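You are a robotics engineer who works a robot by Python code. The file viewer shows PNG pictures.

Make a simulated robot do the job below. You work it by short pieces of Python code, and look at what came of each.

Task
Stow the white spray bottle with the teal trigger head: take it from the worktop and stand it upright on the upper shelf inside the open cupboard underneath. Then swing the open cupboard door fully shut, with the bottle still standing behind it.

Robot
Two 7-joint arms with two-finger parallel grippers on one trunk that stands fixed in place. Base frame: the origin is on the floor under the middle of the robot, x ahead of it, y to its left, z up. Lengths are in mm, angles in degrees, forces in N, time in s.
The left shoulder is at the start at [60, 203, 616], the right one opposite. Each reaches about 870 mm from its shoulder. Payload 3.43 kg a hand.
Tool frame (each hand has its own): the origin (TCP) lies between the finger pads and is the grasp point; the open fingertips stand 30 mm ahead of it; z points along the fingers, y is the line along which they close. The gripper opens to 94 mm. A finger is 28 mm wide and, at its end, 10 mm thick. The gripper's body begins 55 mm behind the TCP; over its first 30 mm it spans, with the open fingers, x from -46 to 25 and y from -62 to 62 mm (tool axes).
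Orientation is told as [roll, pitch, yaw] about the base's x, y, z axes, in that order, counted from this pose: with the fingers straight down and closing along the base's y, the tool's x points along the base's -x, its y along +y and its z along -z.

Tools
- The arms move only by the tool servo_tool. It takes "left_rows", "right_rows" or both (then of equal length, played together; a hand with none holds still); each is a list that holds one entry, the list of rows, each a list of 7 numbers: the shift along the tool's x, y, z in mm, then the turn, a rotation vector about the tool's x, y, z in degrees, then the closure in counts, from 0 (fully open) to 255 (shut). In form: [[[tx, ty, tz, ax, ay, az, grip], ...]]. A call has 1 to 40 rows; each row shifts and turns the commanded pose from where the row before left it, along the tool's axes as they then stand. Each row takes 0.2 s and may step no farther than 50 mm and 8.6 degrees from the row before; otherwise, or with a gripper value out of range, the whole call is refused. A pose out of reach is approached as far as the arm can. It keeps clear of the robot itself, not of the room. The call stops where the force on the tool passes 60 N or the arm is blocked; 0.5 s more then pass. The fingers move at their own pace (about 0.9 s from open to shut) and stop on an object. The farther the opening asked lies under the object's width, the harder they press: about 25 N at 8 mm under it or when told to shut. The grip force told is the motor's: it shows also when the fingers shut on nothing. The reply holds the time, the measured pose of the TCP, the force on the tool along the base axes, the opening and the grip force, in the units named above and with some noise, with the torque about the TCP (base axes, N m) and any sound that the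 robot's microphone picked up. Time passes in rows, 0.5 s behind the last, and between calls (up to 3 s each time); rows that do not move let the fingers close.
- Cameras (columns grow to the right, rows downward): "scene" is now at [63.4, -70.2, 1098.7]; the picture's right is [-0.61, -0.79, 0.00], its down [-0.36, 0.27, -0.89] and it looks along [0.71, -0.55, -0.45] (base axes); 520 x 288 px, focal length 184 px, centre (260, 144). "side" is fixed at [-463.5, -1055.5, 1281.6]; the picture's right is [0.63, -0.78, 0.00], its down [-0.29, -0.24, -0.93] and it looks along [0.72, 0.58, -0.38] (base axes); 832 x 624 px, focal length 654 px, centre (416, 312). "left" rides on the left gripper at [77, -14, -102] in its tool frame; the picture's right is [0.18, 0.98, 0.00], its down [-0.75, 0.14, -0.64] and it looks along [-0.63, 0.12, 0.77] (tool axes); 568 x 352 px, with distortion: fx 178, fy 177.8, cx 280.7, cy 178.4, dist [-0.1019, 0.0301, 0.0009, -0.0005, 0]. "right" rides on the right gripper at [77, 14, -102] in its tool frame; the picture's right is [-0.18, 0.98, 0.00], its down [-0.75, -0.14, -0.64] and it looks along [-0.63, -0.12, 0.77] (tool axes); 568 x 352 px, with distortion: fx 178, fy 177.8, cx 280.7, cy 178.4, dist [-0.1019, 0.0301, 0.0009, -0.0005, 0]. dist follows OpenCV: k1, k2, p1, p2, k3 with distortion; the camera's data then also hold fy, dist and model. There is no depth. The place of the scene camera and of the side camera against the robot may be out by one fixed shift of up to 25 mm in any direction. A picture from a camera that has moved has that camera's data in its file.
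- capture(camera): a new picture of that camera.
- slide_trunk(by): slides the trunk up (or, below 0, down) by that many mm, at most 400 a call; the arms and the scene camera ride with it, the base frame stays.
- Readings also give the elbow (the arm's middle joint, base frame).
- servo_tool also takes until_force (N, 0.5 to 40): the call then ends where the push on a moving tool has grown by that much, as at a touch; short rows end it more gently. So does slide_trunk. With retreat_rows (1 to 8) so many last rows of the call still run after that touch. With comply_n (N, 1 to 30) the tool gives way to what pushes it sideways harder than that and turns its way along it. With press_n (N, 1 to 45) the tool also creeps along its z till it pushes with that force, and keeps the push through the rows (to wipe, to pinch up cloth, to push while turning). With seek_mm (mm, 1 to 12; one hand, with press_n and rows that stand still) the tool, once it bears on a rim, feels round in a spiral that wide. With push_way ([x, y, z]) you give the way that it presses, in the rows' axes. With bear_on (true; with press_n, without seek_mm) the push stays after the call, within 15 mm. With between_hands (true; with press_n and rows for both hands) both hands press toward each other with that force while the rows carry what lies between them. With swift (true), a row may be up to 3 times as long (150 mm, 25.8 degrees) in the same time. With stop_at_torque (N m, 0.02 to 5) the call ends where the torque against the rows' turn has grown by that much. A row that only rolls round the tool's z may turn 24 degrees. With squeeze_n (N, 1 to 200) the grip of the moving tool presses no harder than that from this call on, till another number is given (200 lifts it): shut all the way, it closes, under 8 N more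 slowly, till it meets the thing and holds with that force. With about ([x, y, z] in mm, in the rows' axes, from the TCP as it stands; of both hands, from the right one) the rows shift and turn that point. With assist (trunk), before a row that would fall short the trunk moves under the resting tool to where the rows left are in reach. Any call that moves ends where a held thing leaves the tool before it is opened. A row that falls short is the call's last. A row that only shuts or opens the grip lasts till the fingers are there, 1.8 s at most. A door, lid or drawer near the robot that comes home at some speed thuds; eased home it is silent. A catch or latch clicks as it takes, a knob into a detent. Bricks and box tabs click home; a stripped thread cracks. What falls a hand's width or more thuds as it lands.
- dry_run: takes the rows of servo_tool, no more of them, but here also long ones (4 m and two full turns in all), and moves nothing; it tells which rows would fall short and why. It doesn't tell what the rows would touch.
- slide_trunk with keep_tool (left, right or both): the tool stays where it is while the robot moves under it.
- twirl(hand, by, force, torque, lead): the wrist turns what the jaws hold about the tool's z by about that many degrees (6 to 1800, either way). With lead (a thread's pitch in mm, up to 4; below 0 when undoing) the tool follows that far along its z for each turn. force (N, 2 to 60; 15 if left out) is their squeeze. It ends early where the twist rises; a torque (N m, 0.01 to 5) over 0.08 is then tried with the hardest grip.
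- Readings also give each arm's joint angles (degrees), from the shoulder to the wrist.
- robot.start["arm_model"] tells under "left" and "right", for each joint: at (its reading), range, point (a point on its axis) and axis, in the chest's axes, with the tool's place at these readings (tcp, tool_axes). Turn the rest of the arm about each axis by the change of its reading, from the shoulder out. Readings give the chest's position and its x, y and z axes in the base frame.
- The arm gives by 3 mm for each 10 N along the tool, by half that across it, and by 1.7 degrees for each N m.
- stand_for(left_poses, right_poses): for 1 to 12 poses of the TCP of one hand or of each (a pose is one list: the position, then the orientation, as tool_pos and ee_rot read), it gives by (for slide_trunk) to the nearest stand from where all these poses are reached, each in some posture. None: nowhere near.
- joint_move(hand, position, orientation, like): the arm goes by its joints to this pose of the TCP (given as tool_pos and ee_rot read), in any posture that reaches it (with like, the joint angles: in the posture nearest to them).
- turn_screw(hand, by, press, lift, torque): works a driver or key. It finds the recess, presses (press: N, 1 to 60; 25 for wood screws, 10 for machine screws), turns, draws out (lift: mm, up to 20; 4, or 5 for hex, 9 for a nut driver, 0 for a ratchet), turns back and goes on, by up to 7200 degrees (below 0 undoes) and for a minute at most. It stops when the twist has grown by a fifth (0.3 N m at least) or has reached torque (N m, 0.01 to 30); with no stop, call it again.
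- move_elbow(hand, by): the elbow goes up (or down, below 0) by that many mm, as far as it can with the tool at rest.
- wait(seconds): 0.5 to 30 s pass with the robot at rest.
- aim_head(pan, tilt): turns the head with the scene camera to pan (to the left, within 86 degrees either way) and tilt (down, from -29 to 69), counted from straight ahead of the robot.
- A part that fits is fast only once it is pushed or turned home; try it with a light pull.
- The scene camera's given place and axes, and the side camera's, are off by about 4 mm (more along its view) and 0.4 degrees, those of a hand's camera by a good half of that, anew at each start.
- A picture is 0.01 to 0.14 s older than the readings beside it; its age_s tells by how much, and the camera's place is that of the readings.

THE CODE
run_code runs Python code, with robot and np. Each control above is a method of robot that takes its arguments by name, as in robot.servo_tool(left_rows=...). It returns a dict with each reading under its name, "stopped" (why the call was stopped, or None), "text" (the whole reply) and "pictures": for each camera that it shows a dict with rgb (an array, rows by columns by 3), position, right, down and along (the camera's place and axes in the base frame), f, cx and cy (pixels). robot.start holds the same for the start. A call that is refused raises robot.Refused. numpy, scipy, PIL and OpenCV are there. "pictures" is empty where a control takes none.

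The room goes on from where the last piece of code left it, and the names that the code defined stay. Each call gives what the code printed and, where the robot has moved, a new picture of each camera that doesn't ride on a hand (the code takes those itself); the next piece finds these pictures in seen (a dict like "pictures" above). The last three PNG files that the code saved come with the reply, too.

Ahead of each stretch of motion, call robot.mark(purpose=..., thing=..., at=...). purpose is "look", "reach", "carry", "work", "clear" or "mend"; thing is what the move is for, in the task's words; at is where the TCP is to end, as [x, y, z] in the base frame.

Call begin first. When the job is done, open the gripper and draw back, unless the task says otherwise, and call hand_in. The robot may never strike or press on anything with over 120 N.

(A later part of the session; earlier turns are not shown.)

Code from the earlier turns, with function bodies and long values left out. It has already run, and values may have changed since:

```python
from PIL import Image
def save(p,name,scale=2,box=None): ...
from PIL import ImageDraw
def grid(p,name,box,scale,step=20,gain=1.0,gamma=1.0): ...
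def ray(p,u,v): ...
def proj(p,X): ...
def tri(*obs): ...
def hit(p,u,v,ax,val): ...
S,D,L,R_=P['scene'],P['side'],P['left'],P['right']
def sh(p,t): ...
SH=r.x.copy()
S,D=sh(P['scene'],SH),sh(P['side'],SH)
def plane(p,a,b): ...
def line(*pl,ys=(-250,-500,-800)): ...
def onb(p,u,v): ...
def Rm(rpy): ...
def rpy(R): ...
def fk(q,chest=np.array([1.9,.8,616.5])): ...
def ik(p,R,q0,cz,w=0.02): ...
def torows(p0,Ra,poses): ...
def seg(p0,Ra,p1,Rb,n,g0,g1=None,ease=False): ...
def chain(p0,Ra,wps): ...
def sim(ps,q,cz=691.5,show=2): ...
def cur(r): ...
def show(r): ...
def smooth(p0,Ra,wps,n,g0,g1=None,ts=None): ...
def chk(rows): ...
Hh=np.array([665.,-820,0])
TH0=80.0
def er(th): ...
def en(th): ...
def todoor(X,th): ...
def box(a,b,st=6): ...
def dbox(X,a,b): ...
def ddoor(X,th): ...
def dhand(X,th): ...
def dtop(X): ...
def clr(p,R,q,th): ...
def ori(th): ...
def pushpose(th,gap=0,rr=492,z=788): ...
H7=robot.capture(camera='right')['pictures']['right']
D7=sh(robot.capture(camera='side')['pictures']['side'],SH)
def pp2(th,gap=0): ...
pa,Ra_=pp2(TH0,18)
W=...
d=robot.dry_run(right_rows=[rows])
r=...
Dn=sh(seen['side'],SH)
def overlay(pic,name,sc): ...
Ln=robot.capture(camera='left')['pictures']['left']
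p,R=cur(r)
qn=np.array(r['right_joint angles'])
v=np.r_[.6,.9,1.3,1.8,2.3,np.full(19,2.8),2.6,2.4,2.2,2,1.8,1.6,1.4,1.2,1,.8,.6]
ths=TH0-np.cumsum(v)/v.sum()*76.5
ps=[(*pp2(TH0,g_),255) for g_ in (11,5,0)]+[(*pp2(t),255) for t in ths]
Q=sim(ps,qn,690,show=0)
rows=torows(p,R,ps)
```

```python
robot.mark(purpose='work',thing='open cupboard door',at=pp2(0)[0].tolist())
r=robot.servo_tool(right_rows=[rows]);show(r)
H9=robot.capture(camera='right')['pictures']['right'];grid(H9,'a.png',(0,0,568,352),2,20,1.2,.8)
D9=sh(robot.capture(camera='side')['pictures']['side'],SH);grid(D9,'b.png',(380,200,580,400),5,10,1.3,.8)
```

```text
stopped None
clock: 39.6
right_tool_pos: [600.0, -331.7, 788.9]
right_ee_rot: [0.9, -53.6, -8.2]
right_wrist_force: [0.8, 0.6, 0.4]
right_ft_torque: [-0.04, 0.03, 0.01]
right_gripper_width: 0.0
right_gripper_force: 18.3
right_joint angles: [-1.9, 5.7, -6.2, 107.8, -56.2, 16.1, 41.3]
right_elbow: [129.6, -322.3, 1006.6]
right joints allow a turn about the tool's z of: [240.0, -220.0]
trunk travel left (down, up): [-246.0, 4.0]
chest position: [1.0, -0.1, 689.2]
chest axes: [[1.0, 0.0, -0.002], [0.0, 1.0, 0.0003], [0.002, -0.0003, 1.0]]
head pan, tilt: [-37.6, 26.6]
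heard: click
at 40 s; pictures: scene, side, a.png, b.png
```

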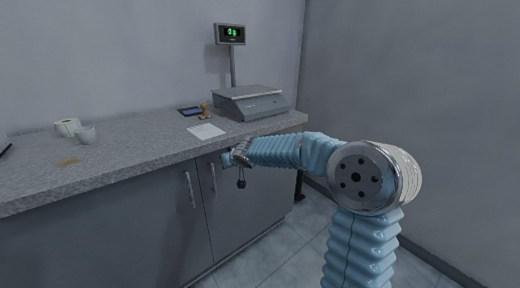

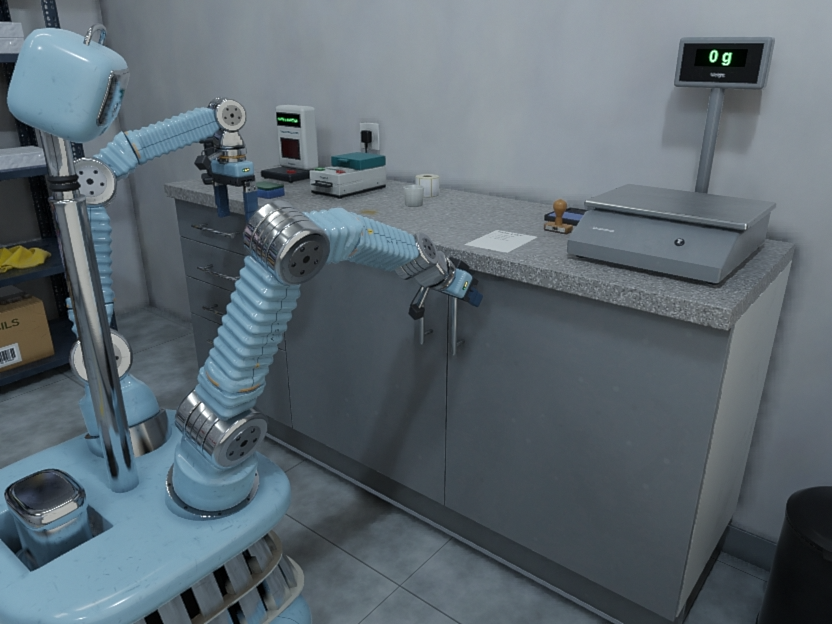

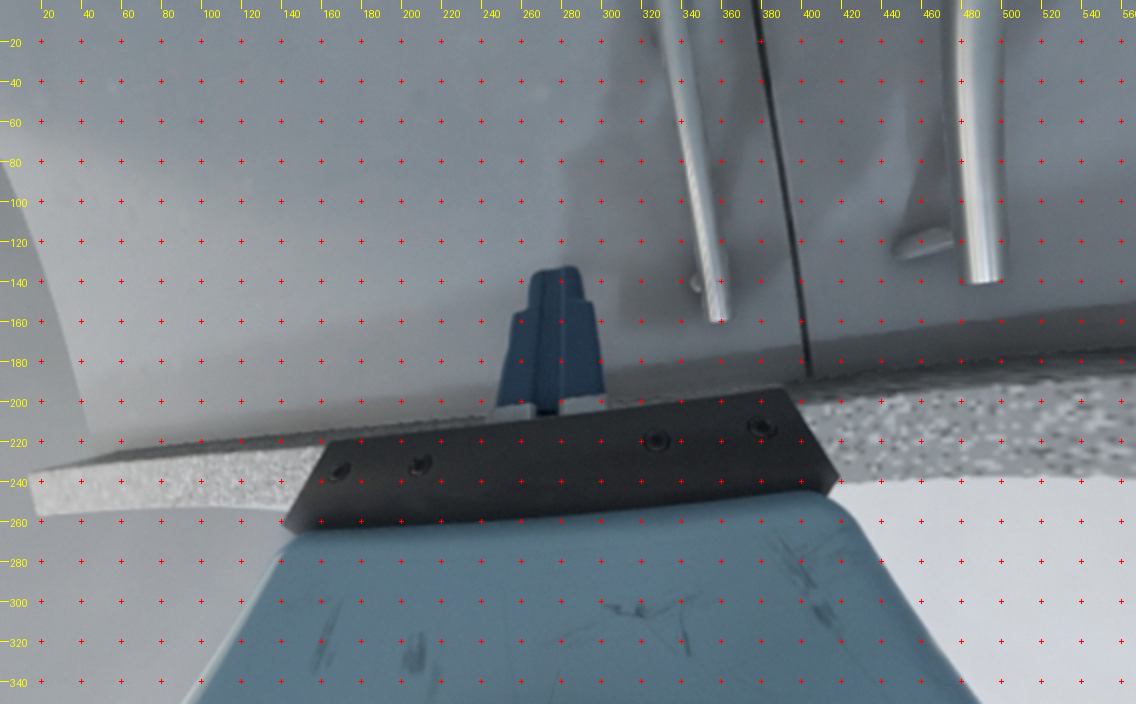

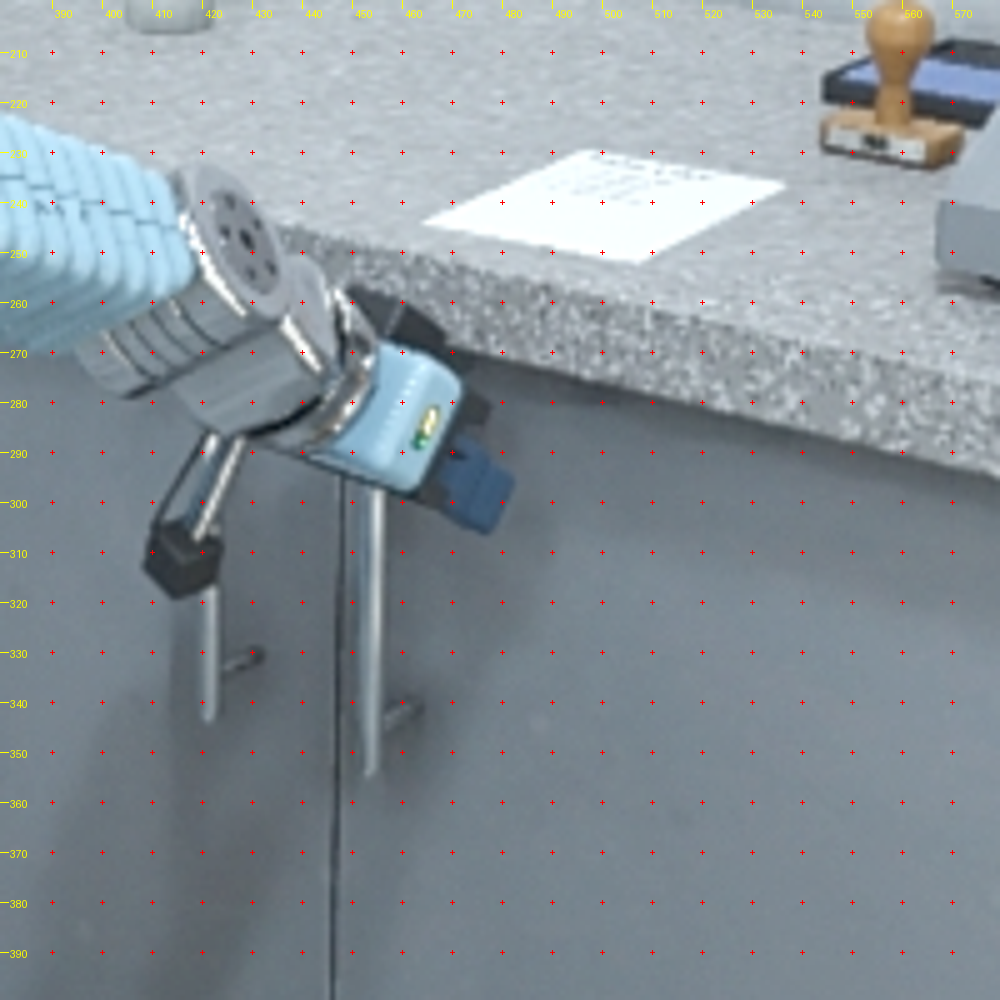

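```python
print('handle bottoms',hit(D9,421.5,343.5,2,622),hit(D9,453.5,354.5,2,622))
print('post roots',hit(D9,431,330.5,2,642),hit(D9,463,341,2,642))
print('handle tops',hit(H9,359,160,2,792),hit(H9,491.5,141,2,792))
grid(D9,'a.png',(390,460,510,560),8,10,1.4,.9)
L9=robot.capture(camera='left')['pictures']['left'];grid(L9,'b.png',(0,60,240,240),5,20,1.4,.9)
S9=robot.capture(camera='scene')['pictures']['scene'];grid(S9,'c.png',(160,140,310,288),6,10,1.5,.9)
```

```text
handle bottoms [ 628.6 -179.3  622. ] [ 627.9 -272.6  622. ]
post roots [ 666.7 -178.   642. ] [ 665.5 -271.9  642. ]
handle tops [ 814.  -237.7  792. ] [748.8 -82.2 792. ]
at 40 s; pictures: a.png, b.png, c.png
```

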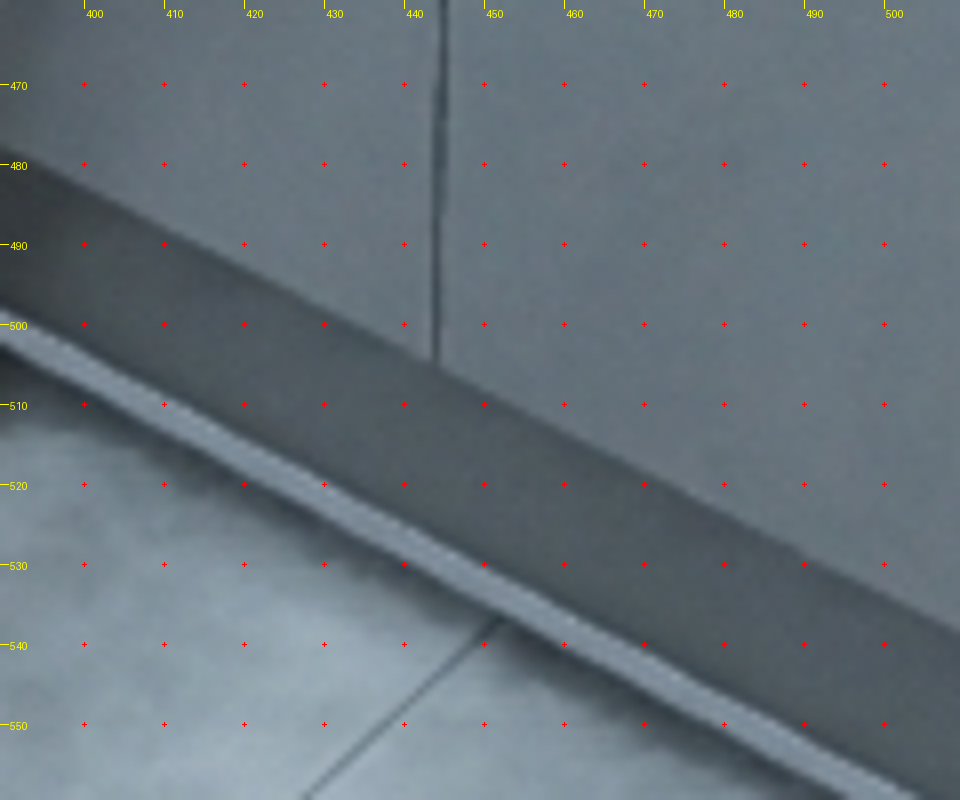

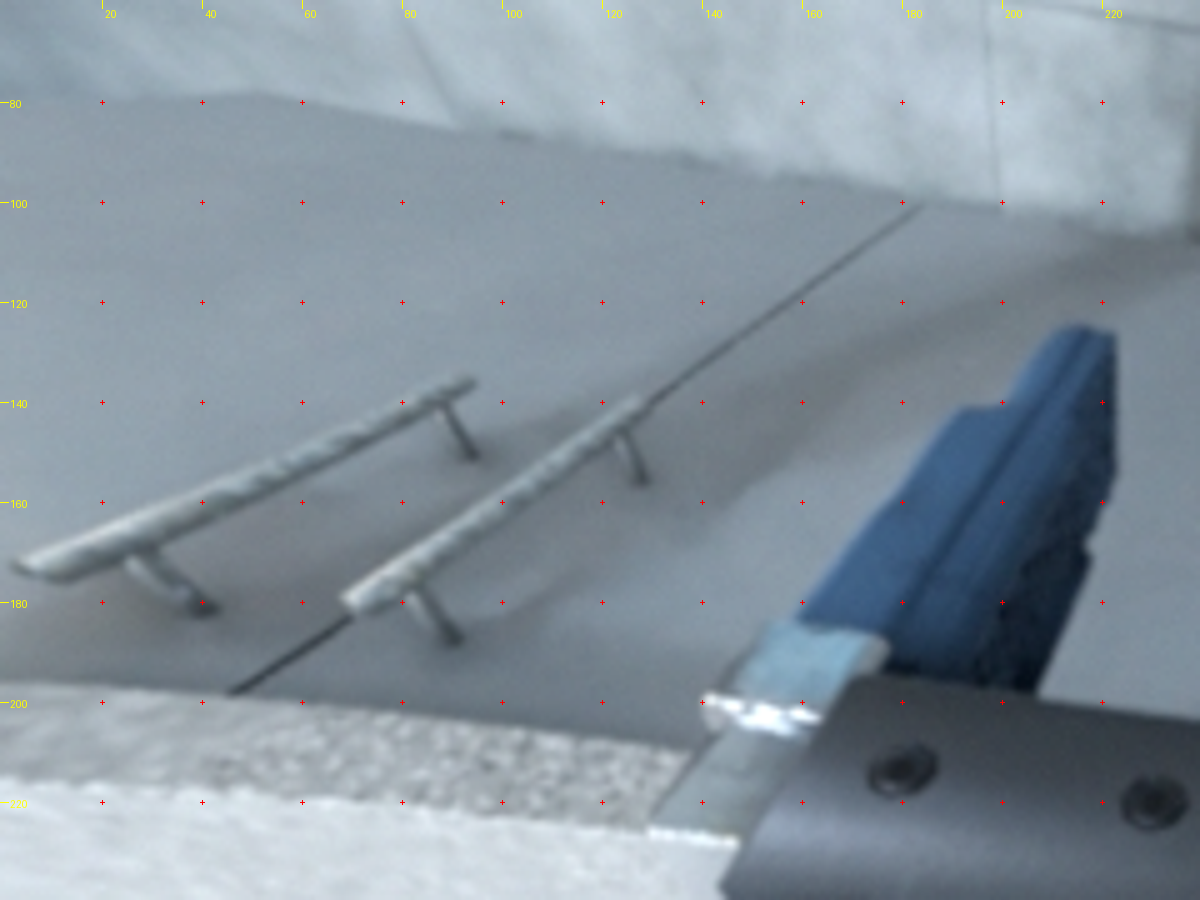

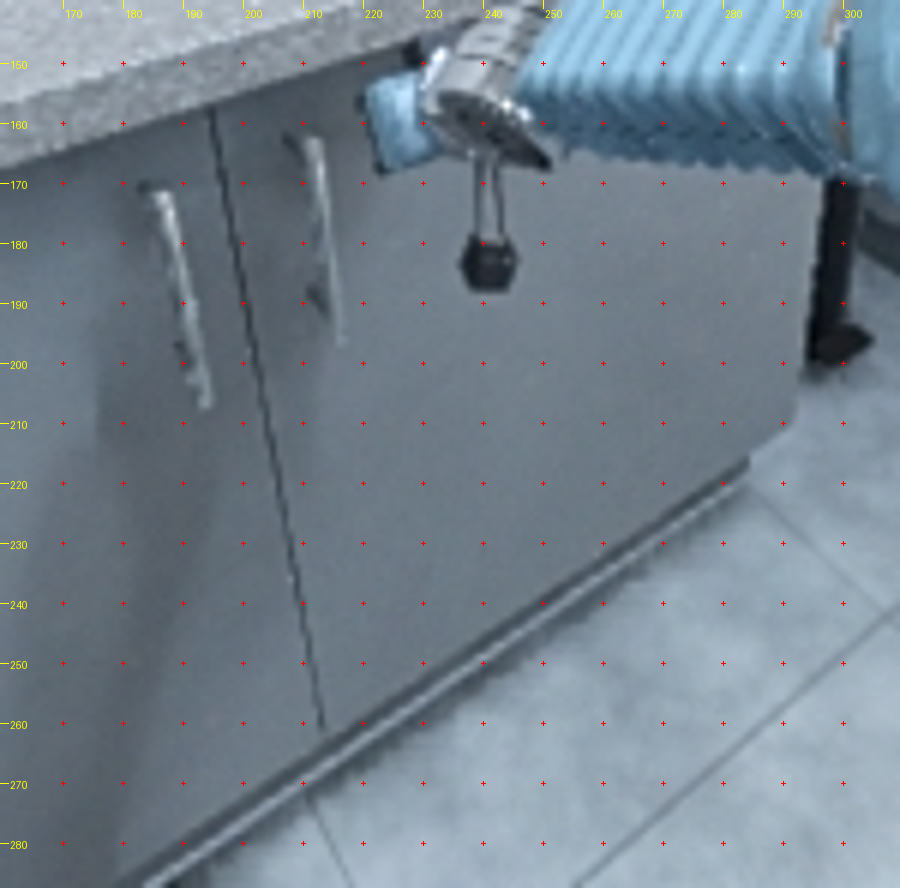

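```python
p,R=cur(r)
E=np.array([490,-315,835.])
robot.mark(purpose='clear',thing='cupboard door',at=E.tolist())
ps=smooth(p,R,[(E,[0,-38,-8])],8,255)
ps=[(a,B,g) for (a,B,_),g in zip(ps,[255,255,200,140,70,0,0,0])]
rows=torows(p,R,ps);chk(rows)
r=robot.servo_tool(right_rows=[rows]);show(r)
```

```text
rows 8 max step 20.1 2.6
stopped None
clock: 42.5
right_tool_pos: [490.8, -315.7, 834.2]
right_ee_rot: [-0.1, -37.8, -7.9]
right_wrist_force: [0.4, 0.3, -0.1]
right_ft_torque: [0.02, 0.03, -0.04]
right_gripper_width: 93.8
right_gripper_force: 0.0
right_joint angles: [-4.4, -8.1, -0.9, 109.0, -33.7, 44.7, 21.4]
right_elbow: [46.5, -323.7, 1014.8]
right joints allow a turn about the tool's z of: [150.0, -200.0]
trunk travel left (down, up): [-246.0, 4.0]
chest position: [0.8, -0.1, 689.2]
chest axes: [[1.0, 0.0, -0.0017], [0.0, 1.0, 0.0003], [0.0017, -0.0003, 1.0]]
head pan, tilt: [-37.6, 26.6]
at 43 s; pictures: scene, side
```

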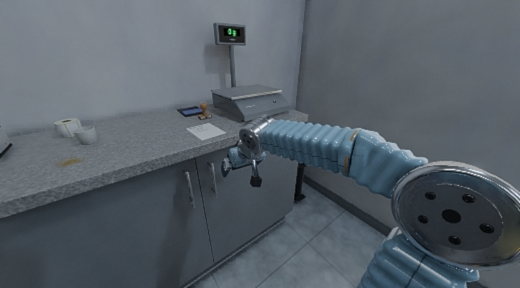

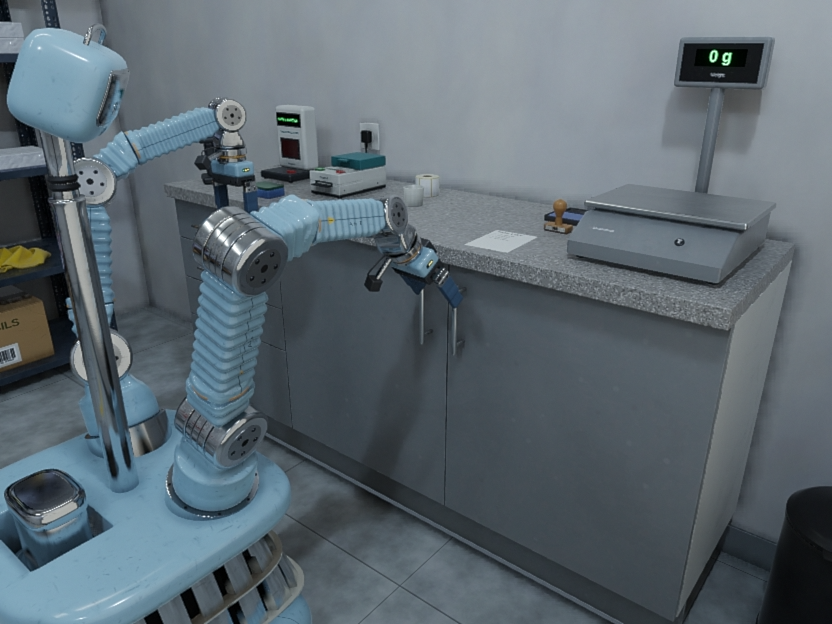

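Request:
hand_in()

```text
Handed in.
```

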